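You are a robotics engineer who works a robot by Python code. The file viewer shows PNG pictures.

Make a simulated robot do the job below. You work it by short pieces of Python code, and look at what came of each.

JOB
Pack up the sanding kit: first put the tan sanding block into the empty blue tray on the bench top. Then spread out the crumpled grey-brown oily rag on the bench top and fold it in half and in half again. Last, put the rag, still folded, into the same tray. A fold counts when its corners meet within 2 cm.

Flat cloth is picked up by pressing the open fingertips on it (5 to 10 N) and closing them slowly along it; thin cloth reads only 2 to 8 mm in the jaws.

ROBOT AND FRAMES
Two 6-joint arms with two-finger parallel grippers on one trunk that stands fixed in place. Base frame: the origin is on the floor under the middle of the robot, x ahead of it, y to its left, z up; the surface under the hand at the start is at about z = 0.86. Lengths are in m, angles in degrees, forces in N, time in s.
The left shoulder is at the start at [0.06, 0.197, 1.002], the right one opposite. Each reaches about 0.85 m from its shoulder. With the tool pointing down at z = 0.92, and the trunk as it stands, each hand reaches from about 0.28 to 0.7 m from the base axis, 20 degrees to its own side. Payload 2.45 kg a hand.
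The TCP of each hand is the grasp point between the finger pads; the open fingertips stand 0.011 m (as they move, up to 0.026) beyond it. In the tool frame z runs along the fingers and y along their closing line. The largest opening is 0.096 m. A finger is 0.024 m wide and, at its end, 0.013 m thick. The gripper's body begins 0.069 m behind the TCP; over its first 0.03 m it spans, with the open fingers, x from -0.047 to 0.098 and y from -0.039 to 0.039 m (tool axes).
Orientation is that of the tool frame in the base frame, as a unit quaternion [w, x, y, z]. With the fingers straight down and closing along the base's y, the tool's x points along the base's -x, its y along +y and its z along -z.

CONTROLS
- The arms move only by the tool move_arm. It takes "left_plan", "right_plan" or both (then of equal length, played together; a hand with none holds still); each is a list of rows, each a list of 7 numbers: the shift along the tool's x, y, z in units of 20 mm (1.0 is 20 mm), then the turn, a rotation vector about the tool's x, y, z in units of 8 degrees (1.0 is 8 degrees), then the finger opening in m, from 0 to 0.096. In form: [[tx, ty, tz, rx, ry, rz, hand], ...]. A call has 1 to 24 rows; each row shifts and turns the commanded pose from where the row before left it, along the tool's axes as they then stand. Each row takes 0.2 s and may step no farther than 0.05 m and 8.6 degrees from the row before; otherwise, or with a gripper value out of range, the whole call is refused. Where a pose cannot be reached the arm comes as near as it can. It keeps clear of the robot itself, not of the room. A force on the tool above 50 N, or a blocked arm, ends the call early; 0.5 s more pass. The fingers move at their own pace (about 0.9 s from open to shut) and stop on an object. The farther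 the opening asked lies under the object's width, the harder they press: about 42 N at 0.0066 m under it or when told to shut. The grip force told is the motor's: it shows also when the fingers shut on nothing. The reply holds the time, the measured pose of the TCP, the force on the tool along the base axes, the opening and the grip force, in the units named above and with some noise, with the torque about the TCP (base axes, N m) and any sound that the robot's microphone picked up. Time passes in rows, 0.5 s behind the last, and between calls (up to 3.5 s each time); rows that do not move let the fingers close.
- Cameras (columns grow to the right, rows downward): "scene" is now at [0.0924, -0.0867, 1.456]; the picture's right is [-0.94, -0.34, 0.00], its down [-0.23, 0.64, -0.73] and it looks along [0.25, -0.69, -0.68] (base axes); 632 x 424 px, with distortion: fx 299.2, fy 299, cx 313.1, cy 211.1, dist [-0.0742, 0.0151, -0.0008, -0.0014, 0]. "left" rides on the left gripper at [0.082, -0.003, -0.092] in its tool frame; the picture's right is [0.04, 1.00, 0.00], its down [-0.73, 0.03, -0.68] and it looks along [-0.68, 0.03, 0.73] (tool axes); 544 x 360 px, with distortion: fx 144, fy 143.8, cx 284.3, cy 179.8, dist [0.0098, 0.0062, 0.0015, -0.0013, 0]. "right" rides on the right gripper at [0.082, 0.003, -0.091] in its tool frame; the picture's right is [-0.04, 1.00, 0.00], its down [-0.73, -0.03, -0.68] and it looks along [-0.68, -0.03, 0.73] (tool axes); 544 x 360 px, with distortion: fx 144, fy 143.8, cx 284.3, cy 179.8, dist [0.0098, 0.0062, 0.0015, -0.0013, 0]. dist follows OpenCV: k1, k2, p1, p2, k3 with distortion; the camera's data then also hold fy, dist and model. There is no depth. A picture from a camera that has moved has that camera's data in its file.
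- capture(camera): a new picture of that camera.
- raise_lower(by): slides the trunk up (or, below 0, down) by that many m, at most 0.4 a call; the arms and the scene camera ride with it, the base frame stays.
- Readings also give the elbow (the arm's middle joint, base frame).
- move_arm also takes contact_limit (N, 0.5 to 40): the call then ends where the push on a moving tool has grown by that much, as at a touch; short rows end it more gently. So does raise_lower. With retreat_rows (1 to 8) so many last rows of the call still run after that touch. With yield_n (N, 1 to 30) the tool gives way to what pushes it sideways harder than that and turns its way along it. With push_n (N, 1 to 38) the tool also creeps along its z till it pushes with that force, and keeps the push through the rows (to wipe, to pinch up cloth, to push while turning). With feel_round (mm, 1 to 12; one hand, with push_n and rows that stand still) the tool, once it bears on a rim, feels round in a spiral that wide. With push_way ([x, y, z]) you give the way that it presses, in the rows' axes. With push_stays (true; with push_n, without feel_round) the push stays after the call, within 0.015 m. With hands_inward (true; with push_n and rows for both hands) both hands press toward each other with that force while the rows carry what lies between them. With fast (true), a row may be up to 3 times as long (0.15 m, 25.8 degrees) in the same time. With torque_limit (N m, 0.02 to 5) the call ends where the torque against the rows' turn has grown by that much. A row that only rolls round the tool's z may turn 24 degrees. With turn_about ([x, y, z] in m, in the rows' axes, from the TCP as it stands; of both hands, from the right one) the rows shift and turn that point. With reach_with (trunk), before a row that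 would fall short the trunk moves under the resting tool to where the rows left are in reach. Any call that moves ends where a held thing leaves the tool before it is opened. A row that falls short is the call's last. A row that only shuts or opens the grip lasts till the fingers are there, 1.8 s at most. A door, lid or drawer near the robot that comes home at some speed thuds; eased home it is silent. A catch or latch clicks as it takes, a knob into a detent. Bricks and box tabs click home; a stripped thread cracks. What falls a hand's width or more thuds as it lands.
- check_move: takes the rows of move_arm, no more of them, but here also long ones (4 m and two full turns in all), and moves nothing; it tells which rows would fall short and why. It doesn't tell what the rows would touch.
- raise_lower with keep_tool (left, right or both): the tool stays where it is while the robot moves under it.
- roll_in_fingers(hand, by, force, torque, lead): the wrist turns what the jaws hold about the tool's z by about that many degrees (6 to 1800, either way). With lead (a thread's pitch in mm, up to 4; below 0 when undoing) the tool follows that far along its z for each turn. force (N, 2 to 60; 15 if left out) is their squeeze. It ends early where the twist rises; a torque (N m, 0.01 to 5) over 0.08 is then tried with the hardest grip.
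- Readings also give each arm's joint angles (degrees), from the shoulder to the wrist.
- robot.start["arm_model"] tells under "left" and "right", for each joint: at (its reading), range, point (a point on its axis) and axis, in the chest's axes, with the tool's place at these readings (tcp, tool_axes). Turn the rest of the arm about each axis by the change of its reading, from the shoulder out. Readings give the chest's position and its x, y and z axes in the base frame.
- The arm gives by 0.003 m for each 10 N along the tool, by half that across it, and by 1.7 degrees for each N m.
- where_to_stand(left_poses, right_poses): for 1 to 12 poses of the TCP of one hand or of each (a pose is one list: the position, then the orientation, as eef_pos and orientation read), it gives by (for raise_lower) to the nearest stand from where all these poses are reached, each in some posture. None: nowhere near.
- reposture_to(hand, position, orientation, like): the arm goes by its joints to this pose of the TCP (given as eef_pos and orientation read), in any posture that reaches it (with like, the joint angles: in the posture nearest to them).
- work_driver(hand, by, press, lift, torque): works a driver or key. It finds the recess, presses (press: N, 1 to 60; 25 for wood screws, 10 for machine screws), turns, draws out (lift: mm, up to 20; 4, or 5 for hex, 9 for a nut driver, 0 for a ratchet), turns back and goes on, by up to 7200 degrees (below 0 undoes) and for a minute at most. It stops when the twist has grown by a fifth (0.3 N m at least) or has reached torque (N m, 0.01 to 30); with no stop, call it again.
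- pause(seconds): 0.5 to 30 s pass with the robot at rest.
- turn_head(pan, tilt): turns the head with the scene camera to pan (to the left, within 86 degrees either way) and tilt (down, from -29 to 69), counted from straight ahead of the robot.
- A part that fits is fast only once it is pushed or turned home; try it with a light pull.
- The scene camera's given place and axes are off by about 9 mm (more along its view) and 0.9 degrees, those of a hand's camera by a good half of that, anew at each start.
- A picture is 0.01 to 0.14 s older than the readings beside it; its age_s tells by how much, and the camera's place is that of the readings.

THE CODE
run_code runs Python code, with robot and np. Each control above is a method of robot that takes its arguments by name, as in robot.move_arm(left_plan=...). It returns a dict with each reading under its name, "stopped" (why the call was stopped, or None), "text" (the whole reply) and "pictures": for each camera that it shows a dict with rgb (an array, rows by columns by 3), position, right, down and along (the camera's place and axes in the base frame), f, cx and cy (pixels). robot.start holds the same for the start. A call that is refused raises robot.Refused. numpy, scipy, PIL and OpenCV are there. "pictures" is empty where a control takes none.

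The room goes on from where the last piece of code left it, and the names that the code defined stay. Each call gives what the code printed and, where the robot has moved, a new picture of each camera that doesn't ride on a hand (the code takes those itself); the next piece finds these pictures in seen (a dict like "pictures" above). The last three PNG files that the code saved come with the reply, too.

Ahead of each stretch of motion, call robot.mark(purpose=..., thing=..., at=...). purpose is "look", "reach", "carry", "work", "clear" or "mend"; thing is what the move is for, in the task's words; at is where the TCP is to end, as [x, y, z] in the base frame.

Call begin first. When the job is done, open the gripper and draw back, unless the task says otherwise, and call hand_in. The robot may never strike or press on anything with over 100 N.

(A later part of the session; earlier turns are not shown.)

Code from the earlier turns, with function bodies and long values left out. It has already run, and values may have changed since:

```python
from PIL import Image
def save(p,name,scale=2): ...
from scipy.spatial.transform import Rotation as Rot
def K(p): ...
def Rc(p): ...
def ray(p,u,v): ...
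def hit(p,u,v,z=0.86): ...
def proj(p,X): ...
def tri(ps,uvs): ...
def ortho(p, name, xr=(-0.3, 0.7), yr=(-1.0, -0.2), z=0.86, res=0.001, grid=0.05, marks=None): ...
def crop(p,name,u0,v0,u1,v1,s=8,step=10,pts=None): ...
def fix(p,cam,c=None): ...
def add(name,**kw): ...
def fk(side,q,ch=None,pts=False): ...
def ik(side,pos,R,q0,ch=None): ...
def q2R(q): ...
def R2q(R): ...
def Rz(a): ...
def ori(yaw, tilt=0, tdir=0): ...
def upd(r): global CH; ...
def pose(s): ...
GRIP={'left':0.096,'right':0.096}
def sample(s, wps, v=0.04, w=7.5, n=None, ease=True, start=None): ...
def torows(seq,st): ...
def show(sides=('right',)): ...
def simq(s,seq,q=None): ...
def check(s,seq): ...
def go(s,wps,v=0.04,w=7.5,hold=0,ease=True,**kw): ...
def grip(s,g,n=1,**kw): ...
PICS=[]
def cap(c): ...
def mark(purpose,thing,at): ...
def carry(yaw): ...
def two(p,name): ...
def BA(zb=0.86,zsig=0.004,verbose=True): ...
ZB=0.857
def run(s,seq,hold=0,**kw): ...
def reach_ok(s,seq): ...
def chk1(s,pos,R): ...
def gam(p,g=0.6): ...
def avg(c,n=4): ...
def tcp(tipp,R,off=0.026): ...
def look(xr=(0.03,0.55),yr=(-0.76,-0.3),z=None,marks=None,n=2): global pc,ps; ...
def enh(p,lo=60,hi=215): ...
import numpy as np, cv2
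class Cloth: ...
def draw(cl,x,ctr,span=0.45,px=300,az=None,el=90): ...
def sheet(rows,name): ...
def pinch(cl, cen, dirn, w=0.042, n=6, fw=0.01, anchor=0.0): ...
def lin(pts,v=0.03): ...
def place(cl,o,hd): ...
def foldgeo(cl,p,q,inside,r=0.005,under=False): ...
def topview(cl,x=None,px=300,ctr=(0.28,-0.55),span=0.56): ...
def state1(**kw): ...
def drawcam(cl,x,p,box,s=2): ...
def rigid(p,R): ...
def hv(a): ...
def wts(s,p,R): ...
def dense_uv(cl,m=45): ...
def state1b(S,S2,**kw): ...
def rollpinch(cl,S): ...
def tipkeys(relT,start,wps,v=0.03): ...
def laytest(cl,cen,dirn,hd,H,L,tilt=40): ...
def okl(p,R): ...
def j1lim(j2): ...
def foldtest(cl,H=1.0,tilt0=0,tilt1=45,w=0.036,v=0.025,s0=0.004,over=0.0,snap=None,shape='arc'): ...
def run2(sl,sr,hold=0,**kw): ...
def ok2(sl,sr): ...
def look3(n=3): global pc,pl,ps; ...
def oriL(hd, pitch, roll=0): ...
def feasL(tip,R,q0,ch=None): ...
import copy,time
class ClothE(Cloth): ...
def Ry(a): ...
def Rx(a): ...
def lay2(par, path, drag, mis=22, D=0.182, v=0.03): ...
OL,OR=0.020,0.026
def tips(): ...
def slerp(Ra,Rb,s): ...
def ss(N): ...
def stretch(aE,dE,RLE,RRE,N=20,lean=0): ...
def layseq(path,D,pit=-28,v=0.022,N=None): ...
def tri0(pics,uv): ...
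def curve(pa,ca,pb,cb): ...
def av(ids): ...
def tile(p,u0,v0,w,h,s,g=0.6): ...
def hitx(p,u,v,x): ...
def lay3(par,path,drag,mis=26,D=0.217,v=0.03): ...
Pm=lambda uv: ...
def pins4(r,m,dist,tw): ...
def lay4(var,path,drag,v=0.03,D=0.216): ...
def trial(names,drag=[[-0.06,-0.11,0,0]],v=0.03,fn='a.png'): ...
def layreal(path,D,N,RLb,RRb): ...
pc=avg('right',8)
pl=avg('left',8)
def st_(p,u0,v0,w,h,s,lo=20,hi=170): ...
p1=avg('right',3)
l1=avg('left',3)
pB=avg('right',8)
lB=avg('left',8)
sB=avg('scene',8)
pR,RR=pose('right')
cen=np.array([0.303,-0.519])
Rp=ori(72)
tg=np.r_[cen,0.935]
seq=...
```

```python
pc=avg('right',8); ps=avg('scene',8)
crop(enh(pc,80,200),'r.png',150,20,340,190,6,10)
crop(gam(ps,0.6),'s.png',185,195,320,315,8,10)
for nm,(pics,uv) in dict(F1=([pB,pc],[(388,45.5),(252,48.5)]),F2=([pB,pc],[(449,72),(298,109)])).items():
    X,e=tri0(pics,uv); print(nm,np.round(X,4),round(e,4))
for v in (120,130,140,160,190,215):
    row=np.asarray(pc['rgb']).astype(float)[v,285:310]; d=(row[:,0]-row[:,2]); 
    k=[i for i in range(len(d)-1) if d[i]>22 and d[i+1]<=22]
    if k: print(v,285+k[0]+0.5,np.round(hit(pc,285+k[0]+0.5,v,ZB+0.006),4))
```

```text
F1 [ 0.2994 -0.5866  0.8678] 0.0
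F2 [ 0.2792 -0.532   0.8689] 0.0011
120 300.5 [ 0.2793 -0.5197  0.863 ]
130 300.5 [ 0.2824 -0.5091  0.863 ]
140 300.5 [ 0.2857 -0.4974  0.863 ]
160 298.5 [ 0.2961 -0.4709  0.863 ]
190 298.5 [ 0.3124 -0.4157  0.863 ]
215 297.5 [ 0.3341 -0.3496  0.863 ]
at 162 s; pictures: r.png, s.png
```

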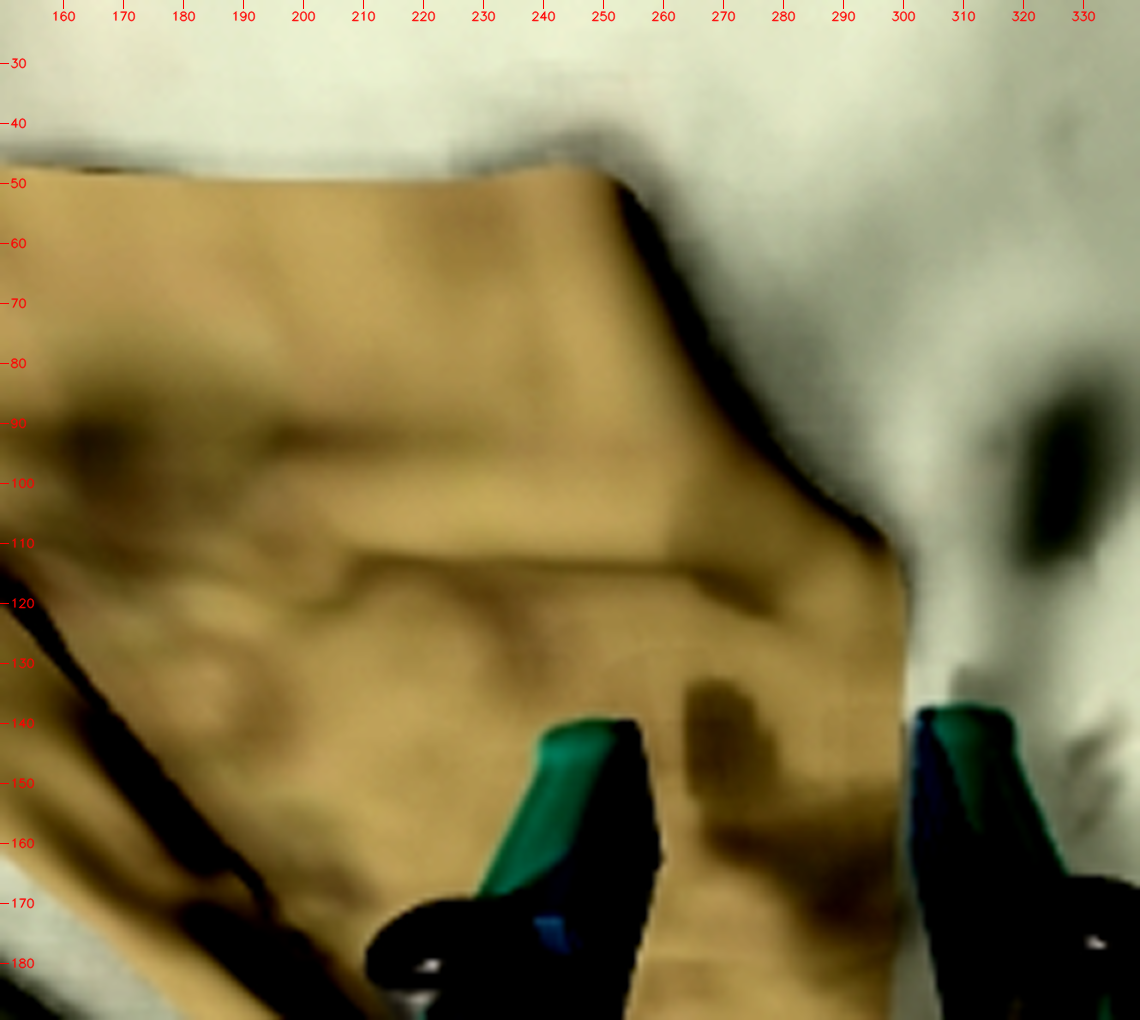

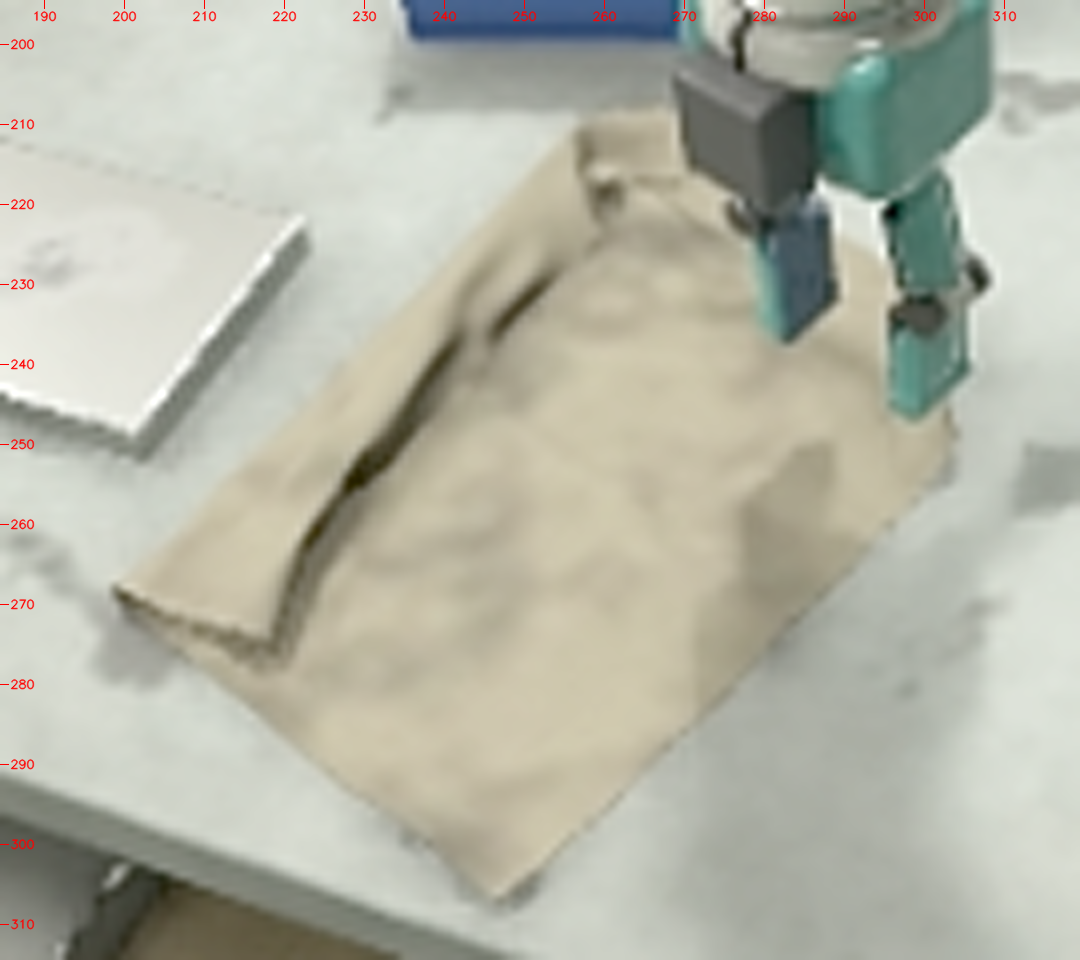

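```python
pl=avg('left',16); ps=avg('scene',16)
def zoom(p,u0,v0,u1,v1,s,lo=40,hi=200):
    im=np.asarray(p['rgb']).astype(np.float32)[v0:v1,u0:u1]; im=cv2.resize(im,None,fx=s,fy=s,interpolation=cv2.INTER_LANCZOS4)
    im=im+0.8*(im-cv2.GaussianBlur(im,(0,0),s*1.2)); return np.clip((im-lo)/(hi-lo)*255,0,255).astype(np.uint8)
Image.fromarray(zoom(pl,228,105,303,135,16,20,210)).save('l.png')
Image.fromarray(zoom(ps,215,240,315,315,11,40,210)).save('s.png')
ids=[i for i,(c,p_) in enumerate(PICS) if c=='scene' and 335<i<352]; print(ids)
sheet([[zoom(av(ids[:3]),200,295,290,335,8,20,210)],[zoom(av([338,339,340]),235,130,325,220,8,10,200)]],'a.png')
```

```text
[336, 337, 346, 347, 348, 349]
at 162 s; pictures: l.png, s.png, a.png
```

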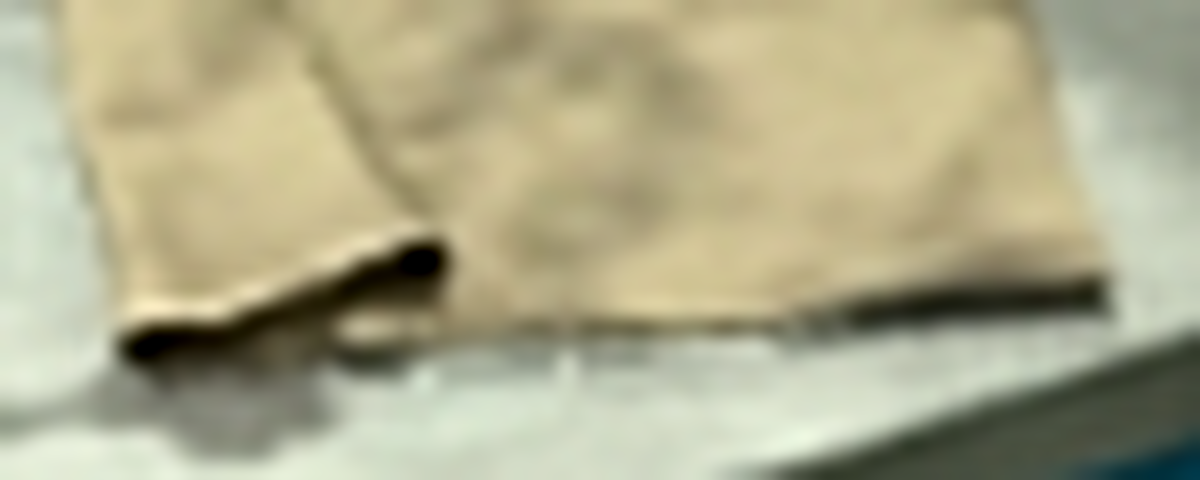

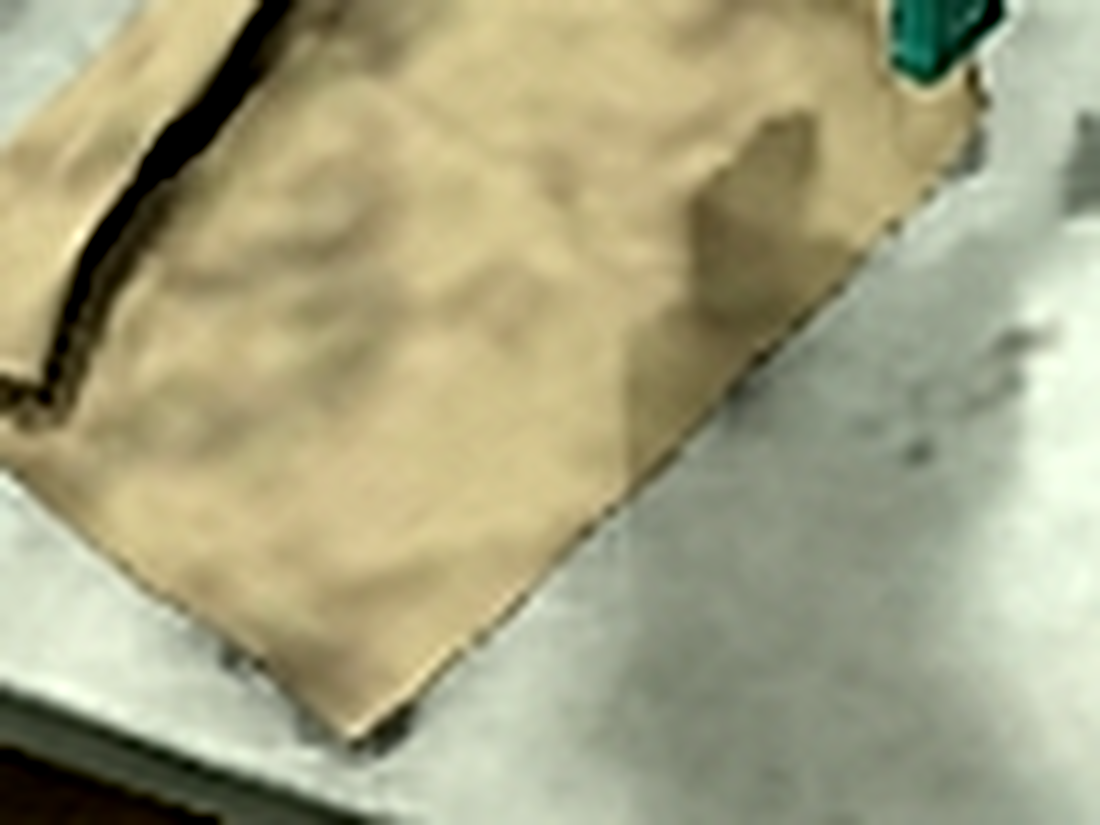

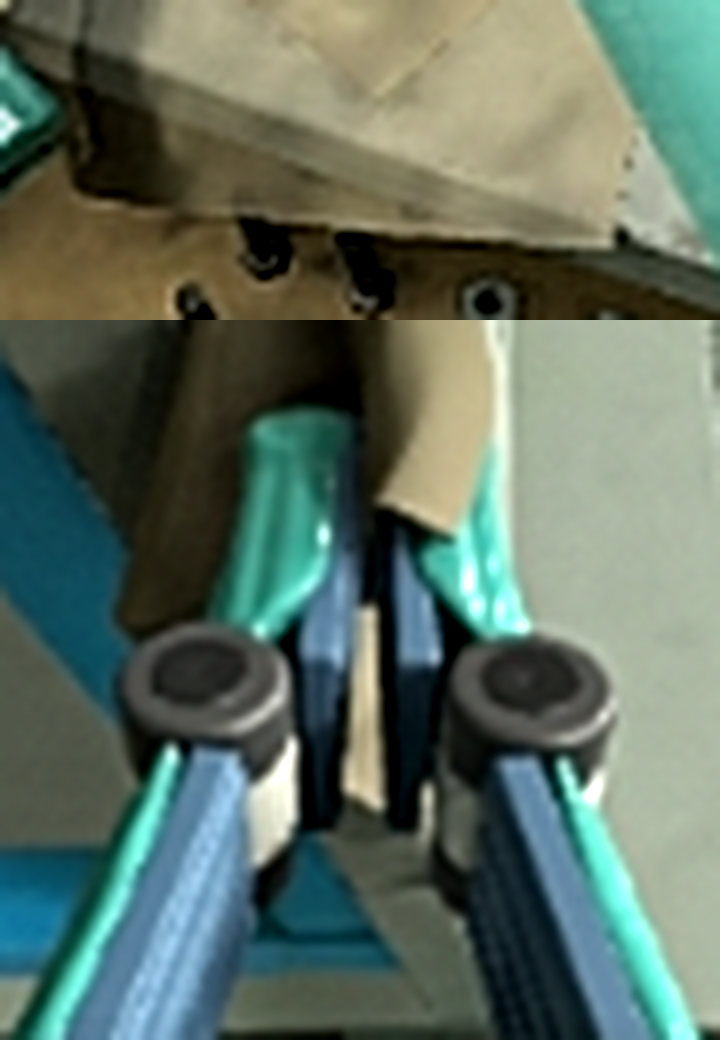

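```python
def presspinch(pos,R,w,zt,N=6.5,thing='grey-brown oily rag',v=0.02):
    tg=np.r_[pos[:2],zt+0.003]; mark('reach',thing,tg)
    go('right',[(tg,R,w)],v=v)
    r=upd(robot.move_arm(right_plan=[[0,0,0,0,0,0,w]]*4,push_n=N)); show()
    r=upd(robot.move_arm(right_plan=[[0,0,0,0,0,0,w*0.5],[0,0,0,0,0,0,0.0]],push_n=N)); GRIP['right']=0.0; show(); return r
presspinch(np.array([0.3032,-0.518]),ori(72),0.038,0.8875)
pc=avg('right',4); pl=avg('left',4)
crop(gam(pc,0.9),'r.png',130,0,400,260,4,20); crop(gam(pl,0.8),'l.png',200,45,320,145,8,10)
```

```text
right p [ 0.3041 -0.5191  0.8899] z [ 0.  0. -1.] y [-0.95  0.3   0.  ] F [-0.2, 0.6, 0.3] w 0.0383 gf 0.2 q [47.2, 9.9, 0.0, 109.3, -18.6, 47.2, -108.4]
t 162.8 stopped None chest z 1.0007 ["right joints allow a turn about the tool's z of: [280.0, -60.0]"]
right p [ 0.3037 -0.5191  0.8867] z [-0. -0. -1.] y [-0.95  0.3  -0.  ] F [0.0, 0.7, 7.0] w 0.0383 gf 1.3 q [47.4, 10.4, 0.0, 109.6, -18.8, 46.3, -108.3]
t 163.7 stopped None chest z 1.0009 ["right joints allow a turn about the tool's z of: [280.0, -60.0]"]
right p [ 0.3038 -0.5193  0.8865] z [ 0.   -0.01 -1.  ] y [-0.95  0.31 -0.01] F [-0.6, 0.1, 6.4] w 0.0022 gf 14.7 q [47.3, 10.4, 0.0, 109.7, -18.9, 46.2, -108.0]
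t 173.9 stopped None chest z 1.0007 ["right joints allow a turn about the tool's z of: [280.0, -60.0]"]
at 174 s; pictures: scene, r.png, l.png
```

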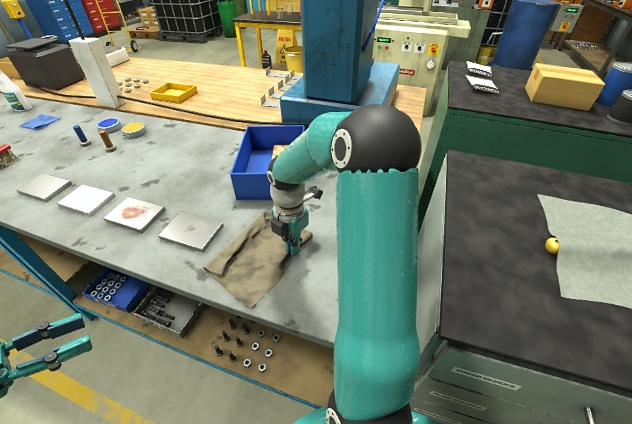

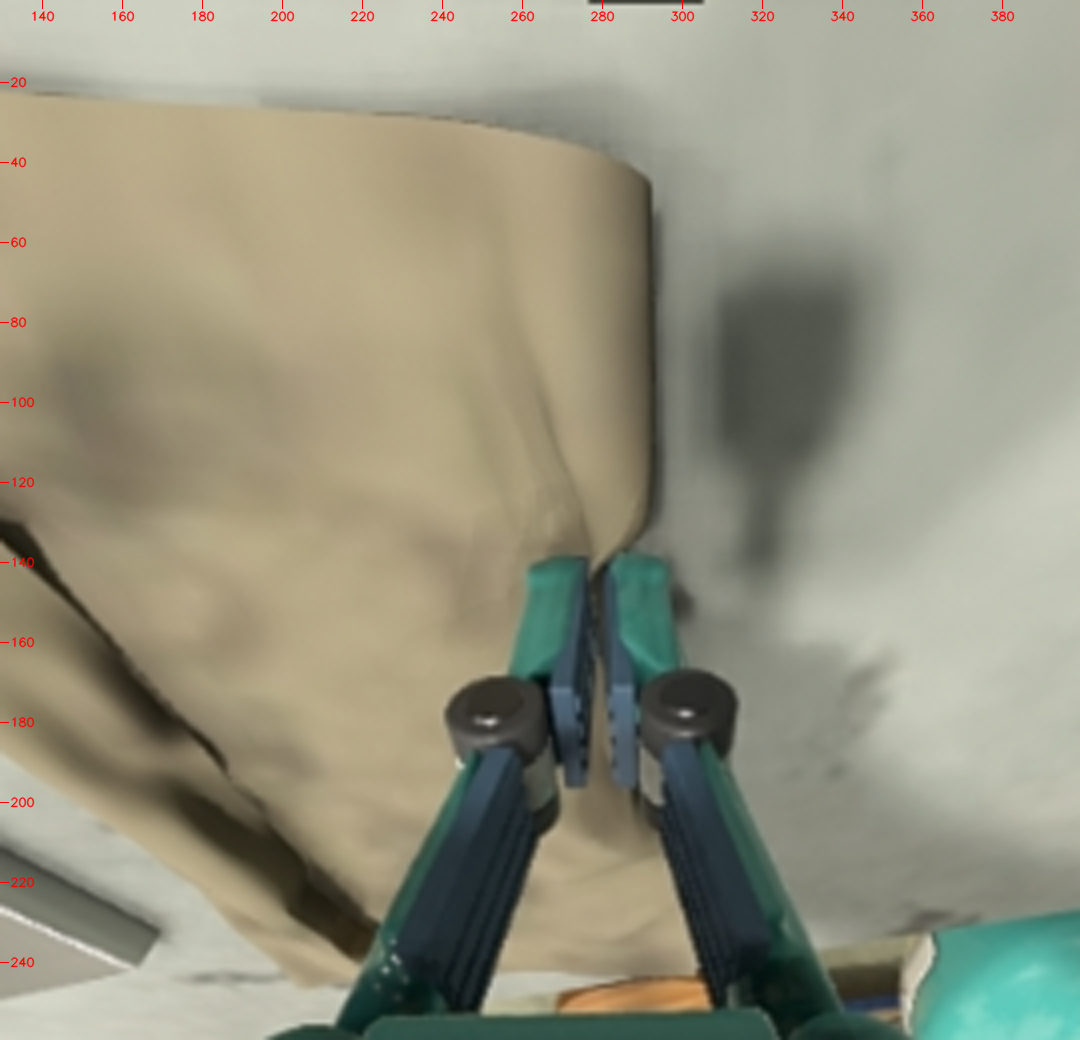

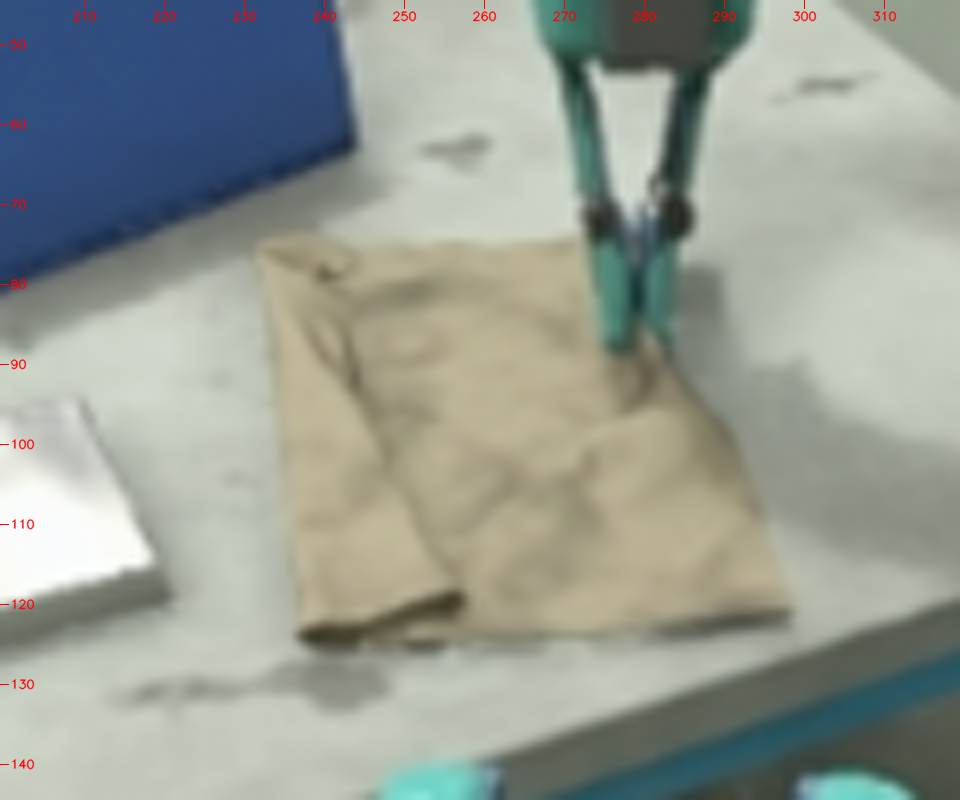

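```python
p,R=pose('right'); t0_=p+R[:,2]*OR
R1=ori(72,30,195); t1=np.array([0.262,-0.526,ZB+0.068])
mark('work','grey-brown oily rag',tcp(t1,R1))
seq=sample('right',[(tcp(t0_+[-0.006,-0.001,0.035],slerp(R,R1,0.4)),slerp(R,R1,0.4),0.0),(tcp(t1,R1),R1,0.0)],v=0.018,w=6)
print(len(seq),reach_ok('right',seq))
run('right',seq,hold=2)
look3(4)
crop(gam(pc,0.9),'r.png',100,0,400,260,4,20); crop(gam(pl,0.8),'l.png',220,35,340,145,8,10); crop(gam(ps,0.6),'s.png',205,175,345,315,7,10)
```

```text
7 True
right p [ 0.2743 -0.5231  0.9455] z [-0.49 -0.13 -0.86] y [-0.84  0.33  0.43] F [0.5, -0.1, 0.8] w 0.0022 gf 15.1 q [35.9, 15.2, 0.0, 98.9, -39.1, 79.7, -90.7]
t 175.8 stopped None chest z 1.0007 ["right joints allow a turn about the tool's z of: [260.0, -80.0]"]
at 176 s; pictures: scene, r.png, l.png, s.png
```

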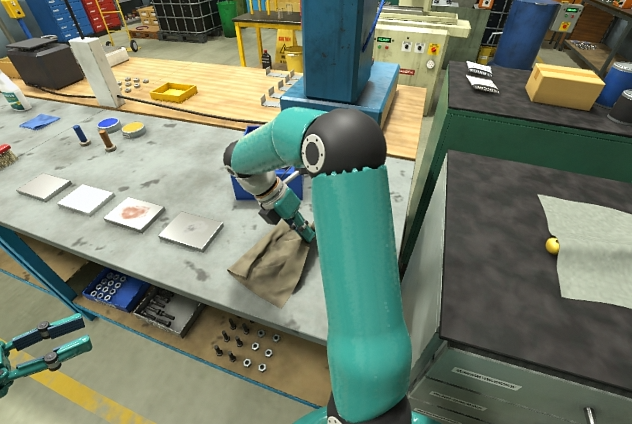

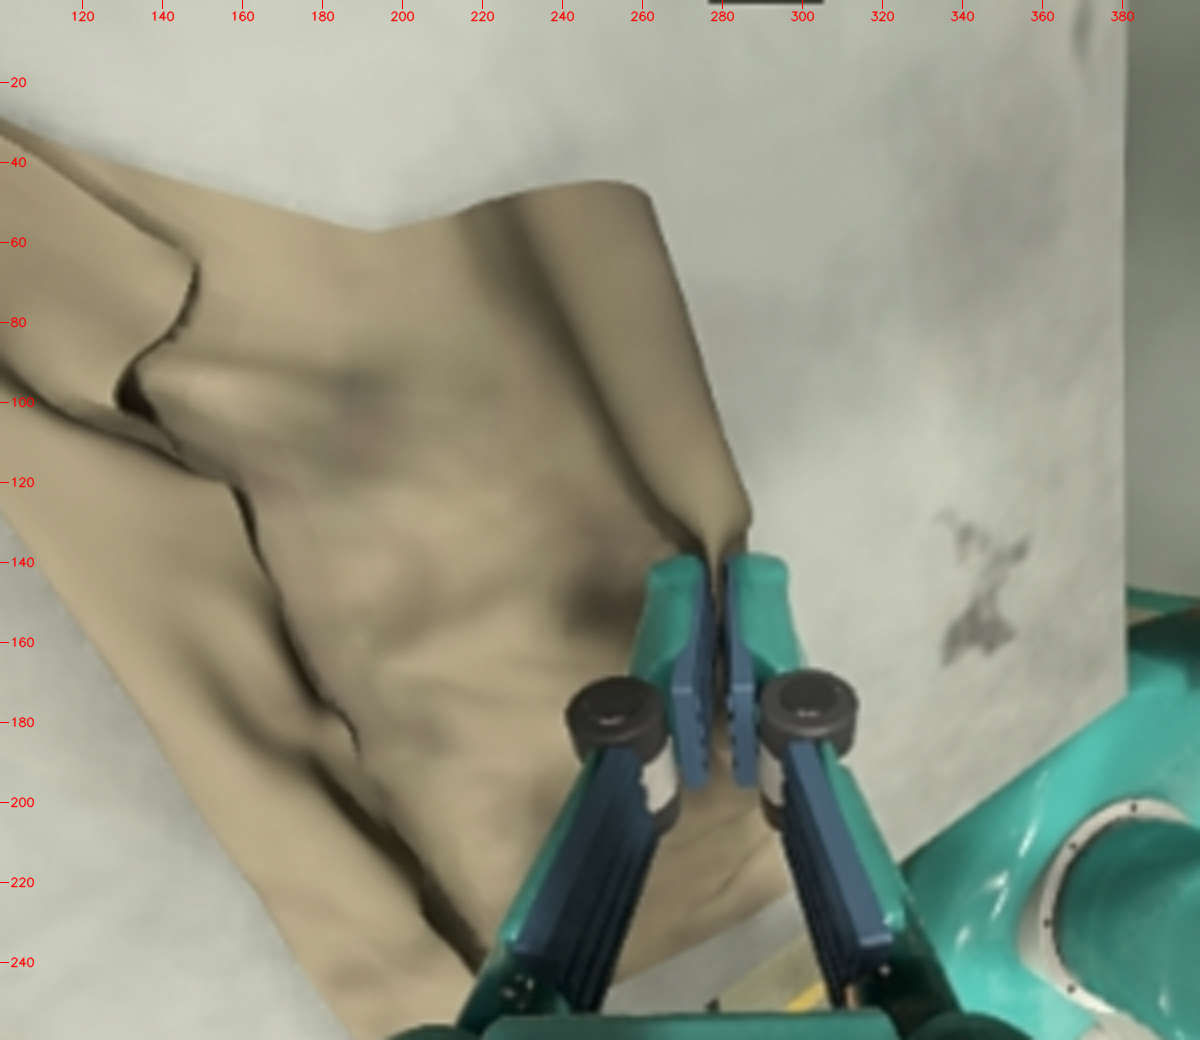

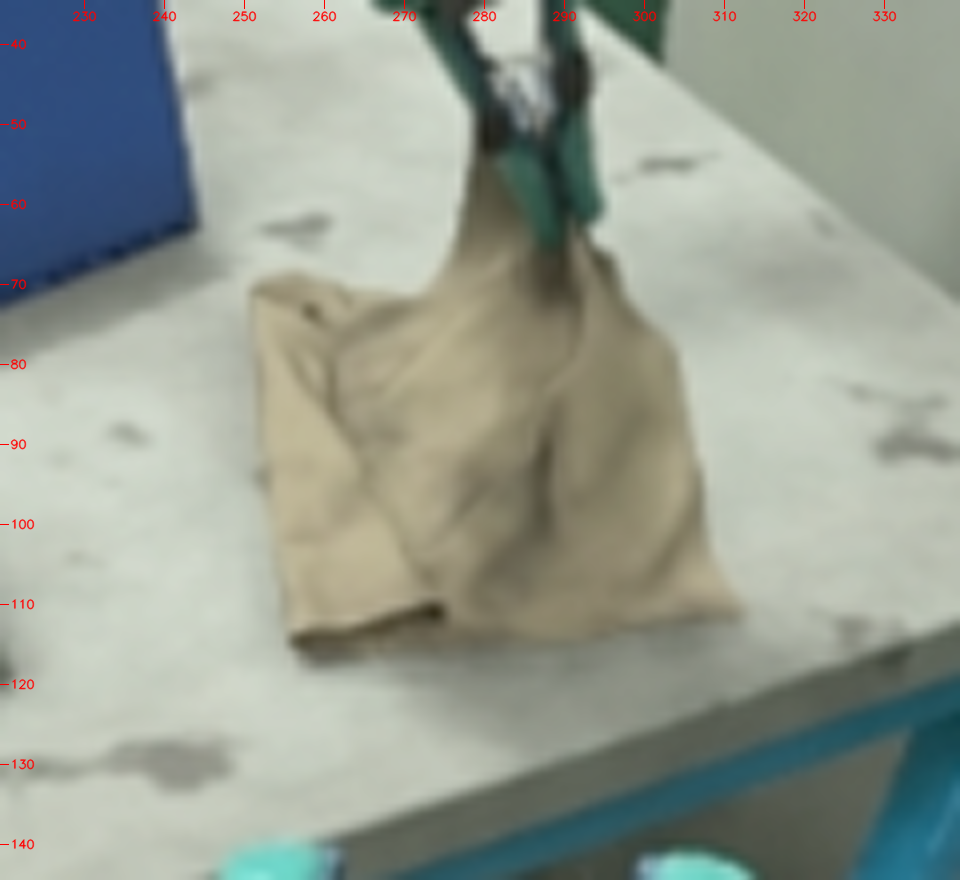

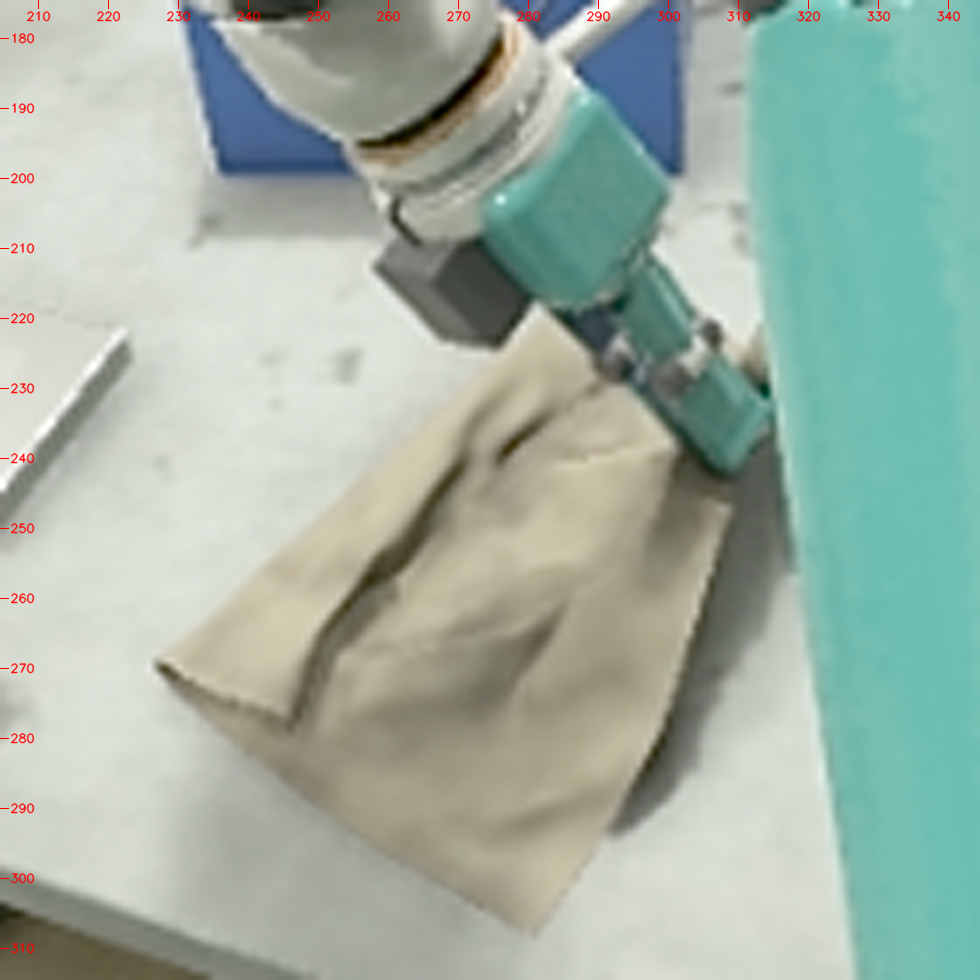

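```python
print('Cfold',hit(ps,226.5,269.5,ZB+0.006),'D',hit(ps,281,308,ZB+0.006),'Bfold',hit(pc,75,15,ZB+0.006))
R2=ori(80,34,195); t2=np.array([0.168,-0.537,ZB+0.066])
mark('work','grey-brown oily rag',tcp(t2,R2))
seq=sample('right',[(tcp(t2,R2),R2,0.0)],v=0.018,w=6)
print(len(seq),reach_ok('right',seq))
run('right',seq,hold=2)
look3(4)
crop(gam(pc,0.9),'r.png',60,0,400,260,4,20); crop(gam(pl,0.8),'l.png',240,25,360,135,8,10); crop(gam(ps,0.6),'s.png',245,185,385,325,7,10)
```

```text
Cfold [ 0.43100981 -0.41075032  0.863     ] D [ 0.26903125 -0.36267593  0.863     ] Bfold [ 0.33048894 -0.64707807  0.863     ]
7 True
right p [ 0.1832 -0.5331  0.9444] z [-0.54 -0.14 -0.83] y [-0.84  0.21  0.5 ] F [0.6, -1.1, -0.4] w 0.0022 gf 14.8 q [45.0, 6.7, 0.0, 111.7, -44.9, 74.1, -101.1]
t 177.7 stopped None chest z 1.0007 ["right joints allow a turn about the tool's z of: [270.0, -70.0]"]
at 178 s; pictures: scene, r.png, l.png, s.png
```

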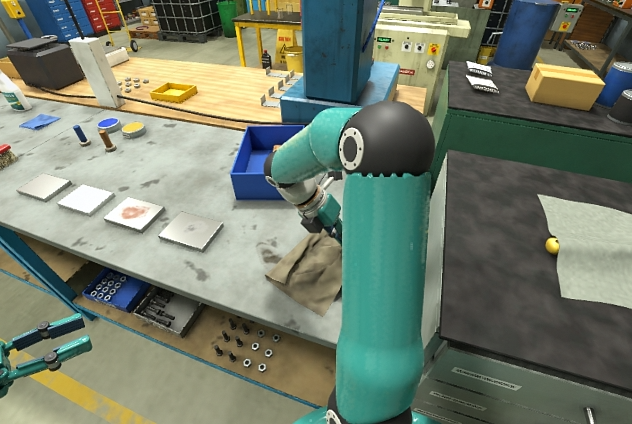

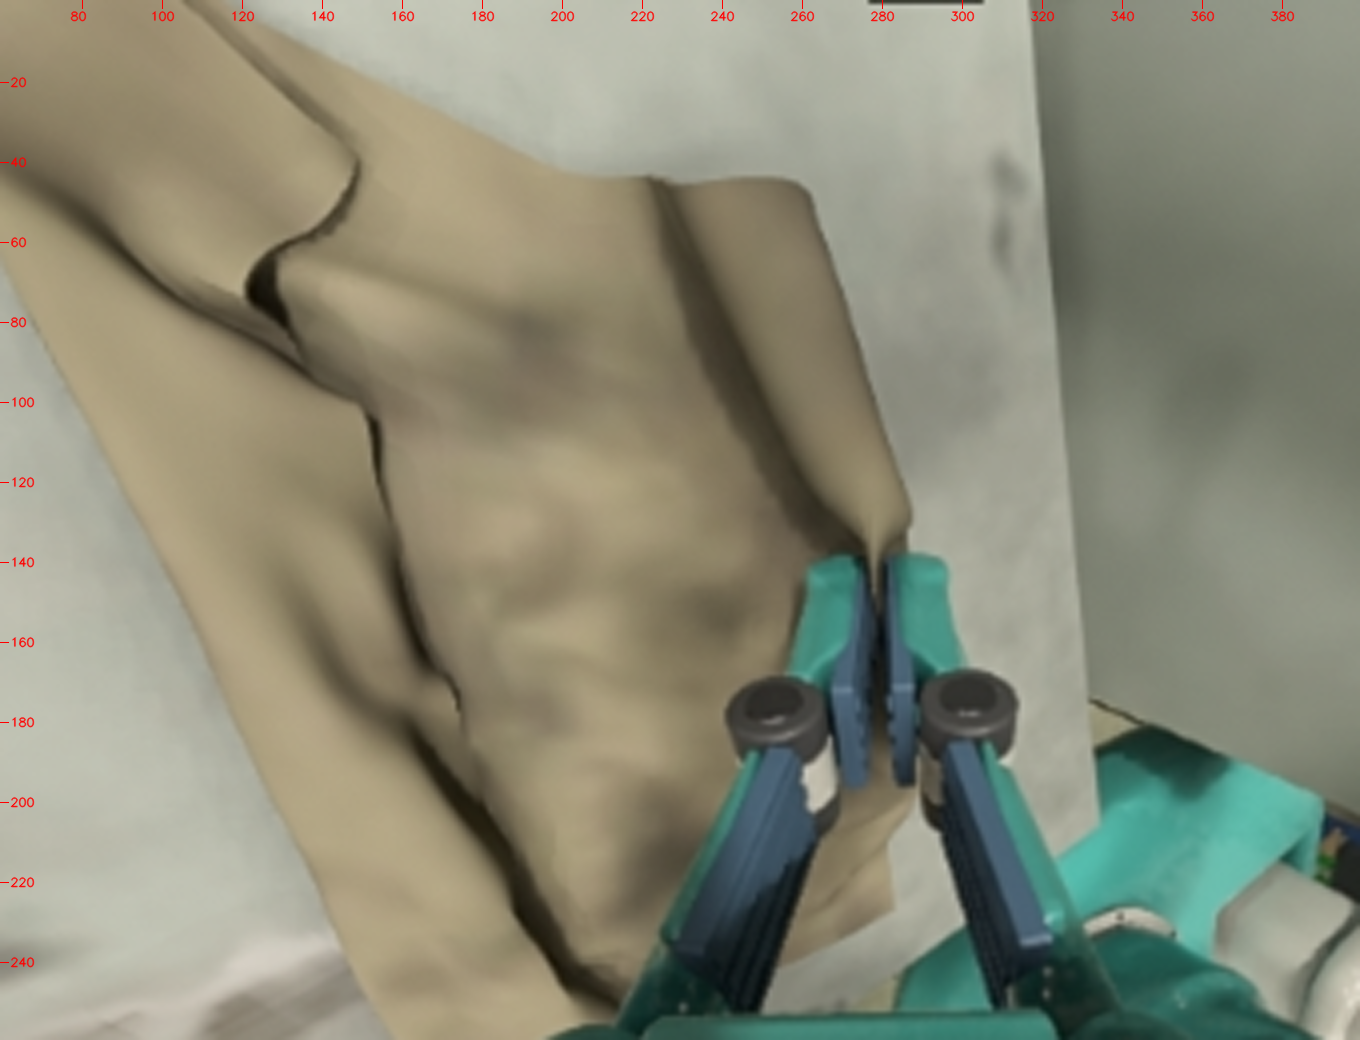

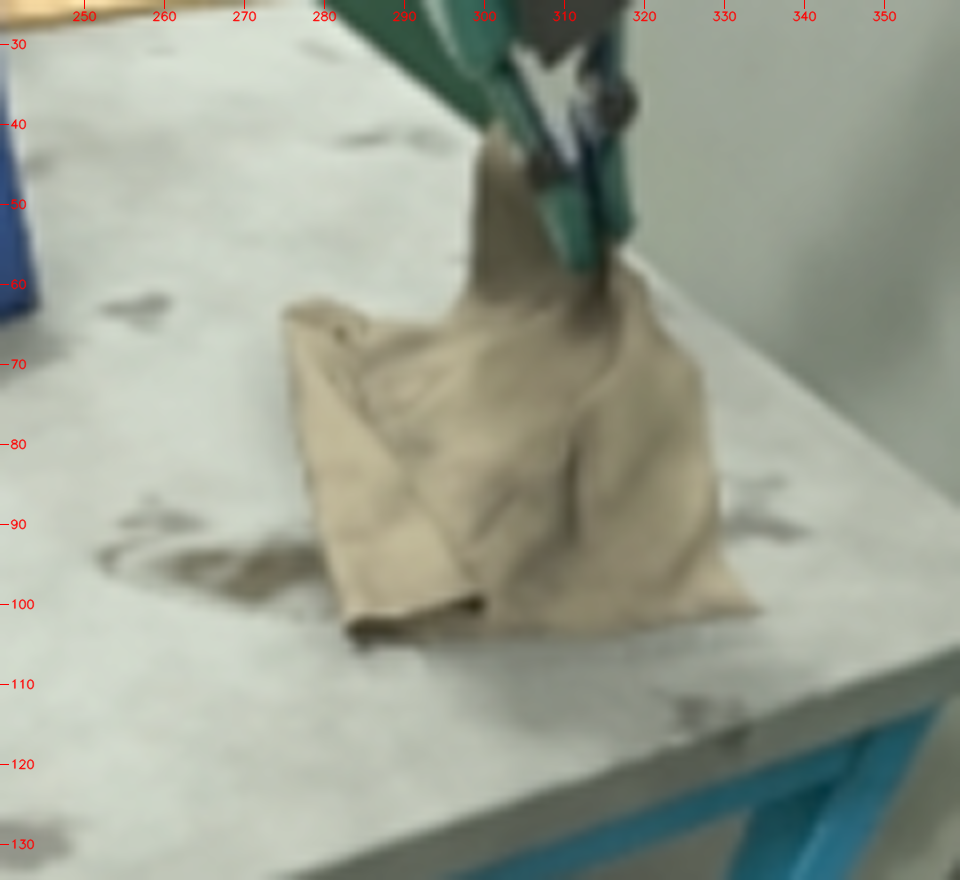

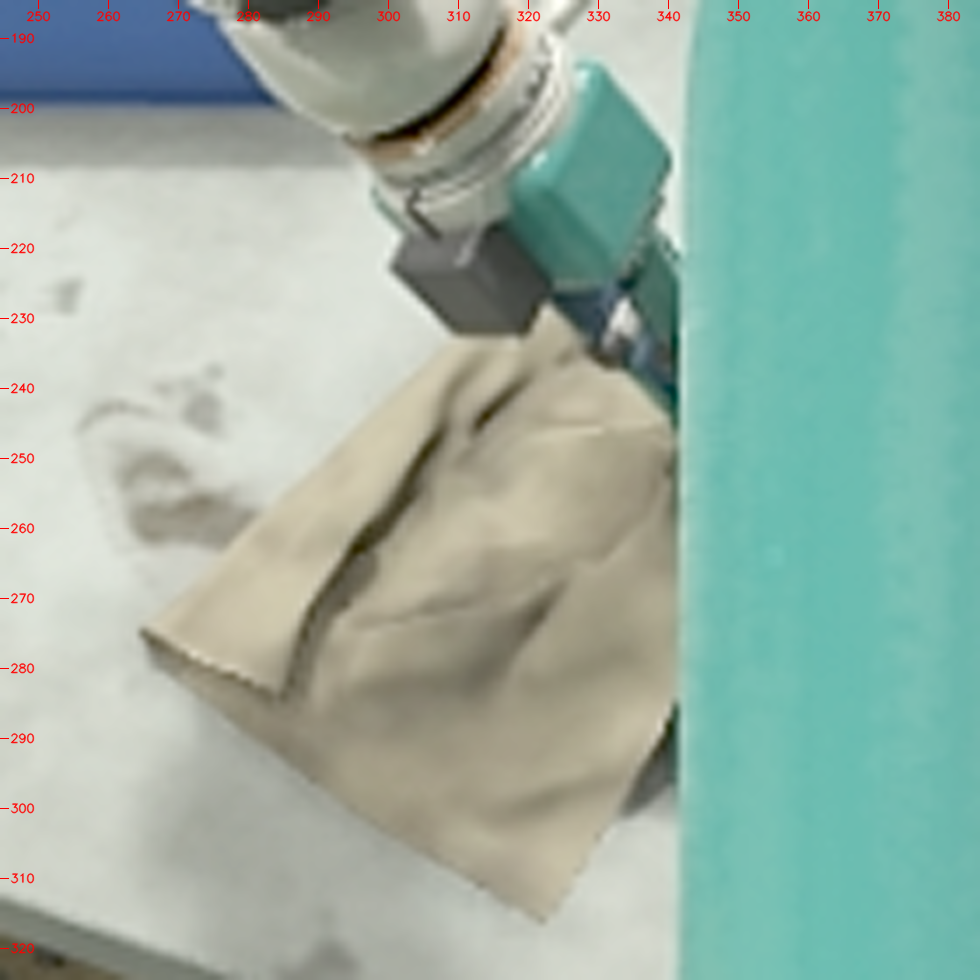

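```python
print('ridge end',tri0([pl,pc],[(301.5,40),(255,45)]))
print('Cfold',hit(ps,264.5,275,ZB+0.006),'D',hit(ps,322,316,ZB+0.006))
def mk_state(par):
    cl=Cloth(S=0.24,S2=0.25,**par); place(cl,(0.264,-0.578),-17.5)
    W=lambda u,v:np.array([0.264,-0.578])+u*hv(-17.5)[:2]+v*hv(72.5)[:2]
    foldgeo(cl,W(0.19,0),W(0.19,0.25),W(0.1,0.1)); cl.settle(0.1)
    foldgeo(cl,W(0.041,0),W(0,0.057),W(0.1,0.1),under=True); cl.settle(0.4)
    rel,g=pinch(cl,(0.021,0.075),(1,0),w=0.036)
    return cl,rel,g
R00=ori(72)
def fol(cl,rel,wps,v=0.018):
    # wps: (tip xy h, R)
    keys=[]
    for (p0,Ra),(p1,Rb) in zip(wps[:-1],wps[1:]):
        n=max(1,int(np.ceil(max(np.linalg.norm(np.array(p1)-p0)/v,np.degrees(Rot.from_matrix(Ra.T@Rb).magnitude())/7))))
        for i in range(1,n+1): keys.append(np.array(p0)+(np.array(p1)-p0)*i/n+rel@(slerp(Ra,Rb,i/n)@R00.T).T)
    cl.follow(keys)
ST3=[]
for par in (dict(N=11,c=0.014,k=60,mu=0.4,mus=0.6),dict(N=11,c=0.018,k=60,mu=0.7,mus=0.7,diag=1),dict(N=12,c=0.012,k=60,mu=0.5,mus=0.5,diag=2)):
    cl,rel,g=mk_state(par); x0=cl.x.copy()
    fol(cl,rel,[(g,R00),([0.262,-0.526,0.068],ori(72,30,195)),([0.168,-0.537,0.066],ori(80,34,195))]); cl.settle(0.3,cl.last); ST3.append((cl,rel,x0))
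opts={'outin':[([0.142,-0.535,0.032],ori(78,42,168)),([0.172,-0.541,0.003],ori(76))],
      'out':[([0.135,-0.535,0.003],ori(76))],
      'outin2':[([0.135,-0.535,0.028],ori(78,45,168)),([0.175,-0.543,0.012],ori(76,35,168)),([0.185,-0.545,0.003],ori(76))]}
rows=[]
for cl,rel,x0 in ST3:
    row=[topview(cl,x0,px=250,ctr=(0.36,-0.5),span=0.36),draw(cl,cl.x,[0.22,-0.55,0.03],span=0.3,px=250,az=75,el=8)]
    for nm,w in opts.items():
        c2=copy.deepcopy(cl); fol(c2,rel,[([0.168,-0.537,0.066],ori(80,34,195))]+w); c2.release(0.5); row.append(topview(c2,px=250,ctr=(0.23,-0.5),span=0.36))
    rows.append(row)
sheet(rows,'a.png')
```

```text
ridge end (array([ 0.17618371, -0.60361172,  0.94065984]), np.float64(0.003163061382615918))
Cfold [ 0.33887292 -0.42700377  0.863     ] D [ 0.18080657 -0.37399414  0.863     ]
at 178 s; pictures: a.png
```

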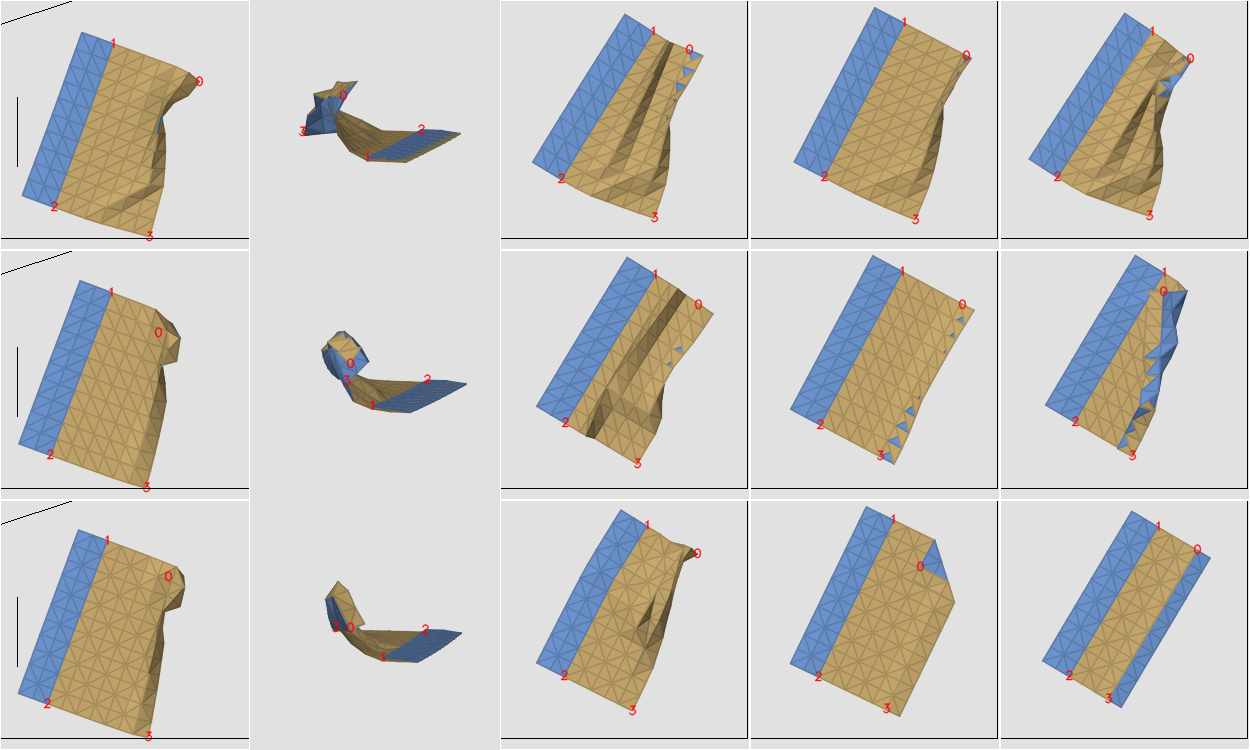

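```python
Ra=ori(76,46,168); Rb=ori(76,44,166)
wps=[(tcp([0.140,-0.537,ZB+0.04],Ra),Ra,0.0),(tcp([0.146,-0.539,ZB+0.017],Rb),Rb,0.0)]
mark('work','grey-brown oily rag',wps[-1][0])
seq=sample('right',wps,v=0.010,w=5)
print(len(seq),reach_ok('right',seq),np.round(simq('right',seq[-1:])))
run('right',seq,hold=2)
look3(4)
crop(gam(pc,0.9),'r.png',60,0,400,260,4,20); crop(gam(pl,0.8),'l.png',250,25,370,135,8,10)
```

```text
9 True [[  54.   23.    0.   98.  -37.   85. -110.    0.]]
right p [ 0.1628 -0.5433  0.8912] z [-0.67  0.17 -0.72] y [-0.7   0.18  0.7 ] F [-0.7, -0.4, 0.0] w 0.0022 gf 14.5 q [53.7, 22.9, 0.0, 97.9, -36.7, 84.8, -109.7]
t 180.0 stopped None chest z 1.0007 ["right joints allow a turn about the tool's z of: [280.0, -60.0]"]
at 180 s; pictures: scene, s.png, r.png, l.png
```

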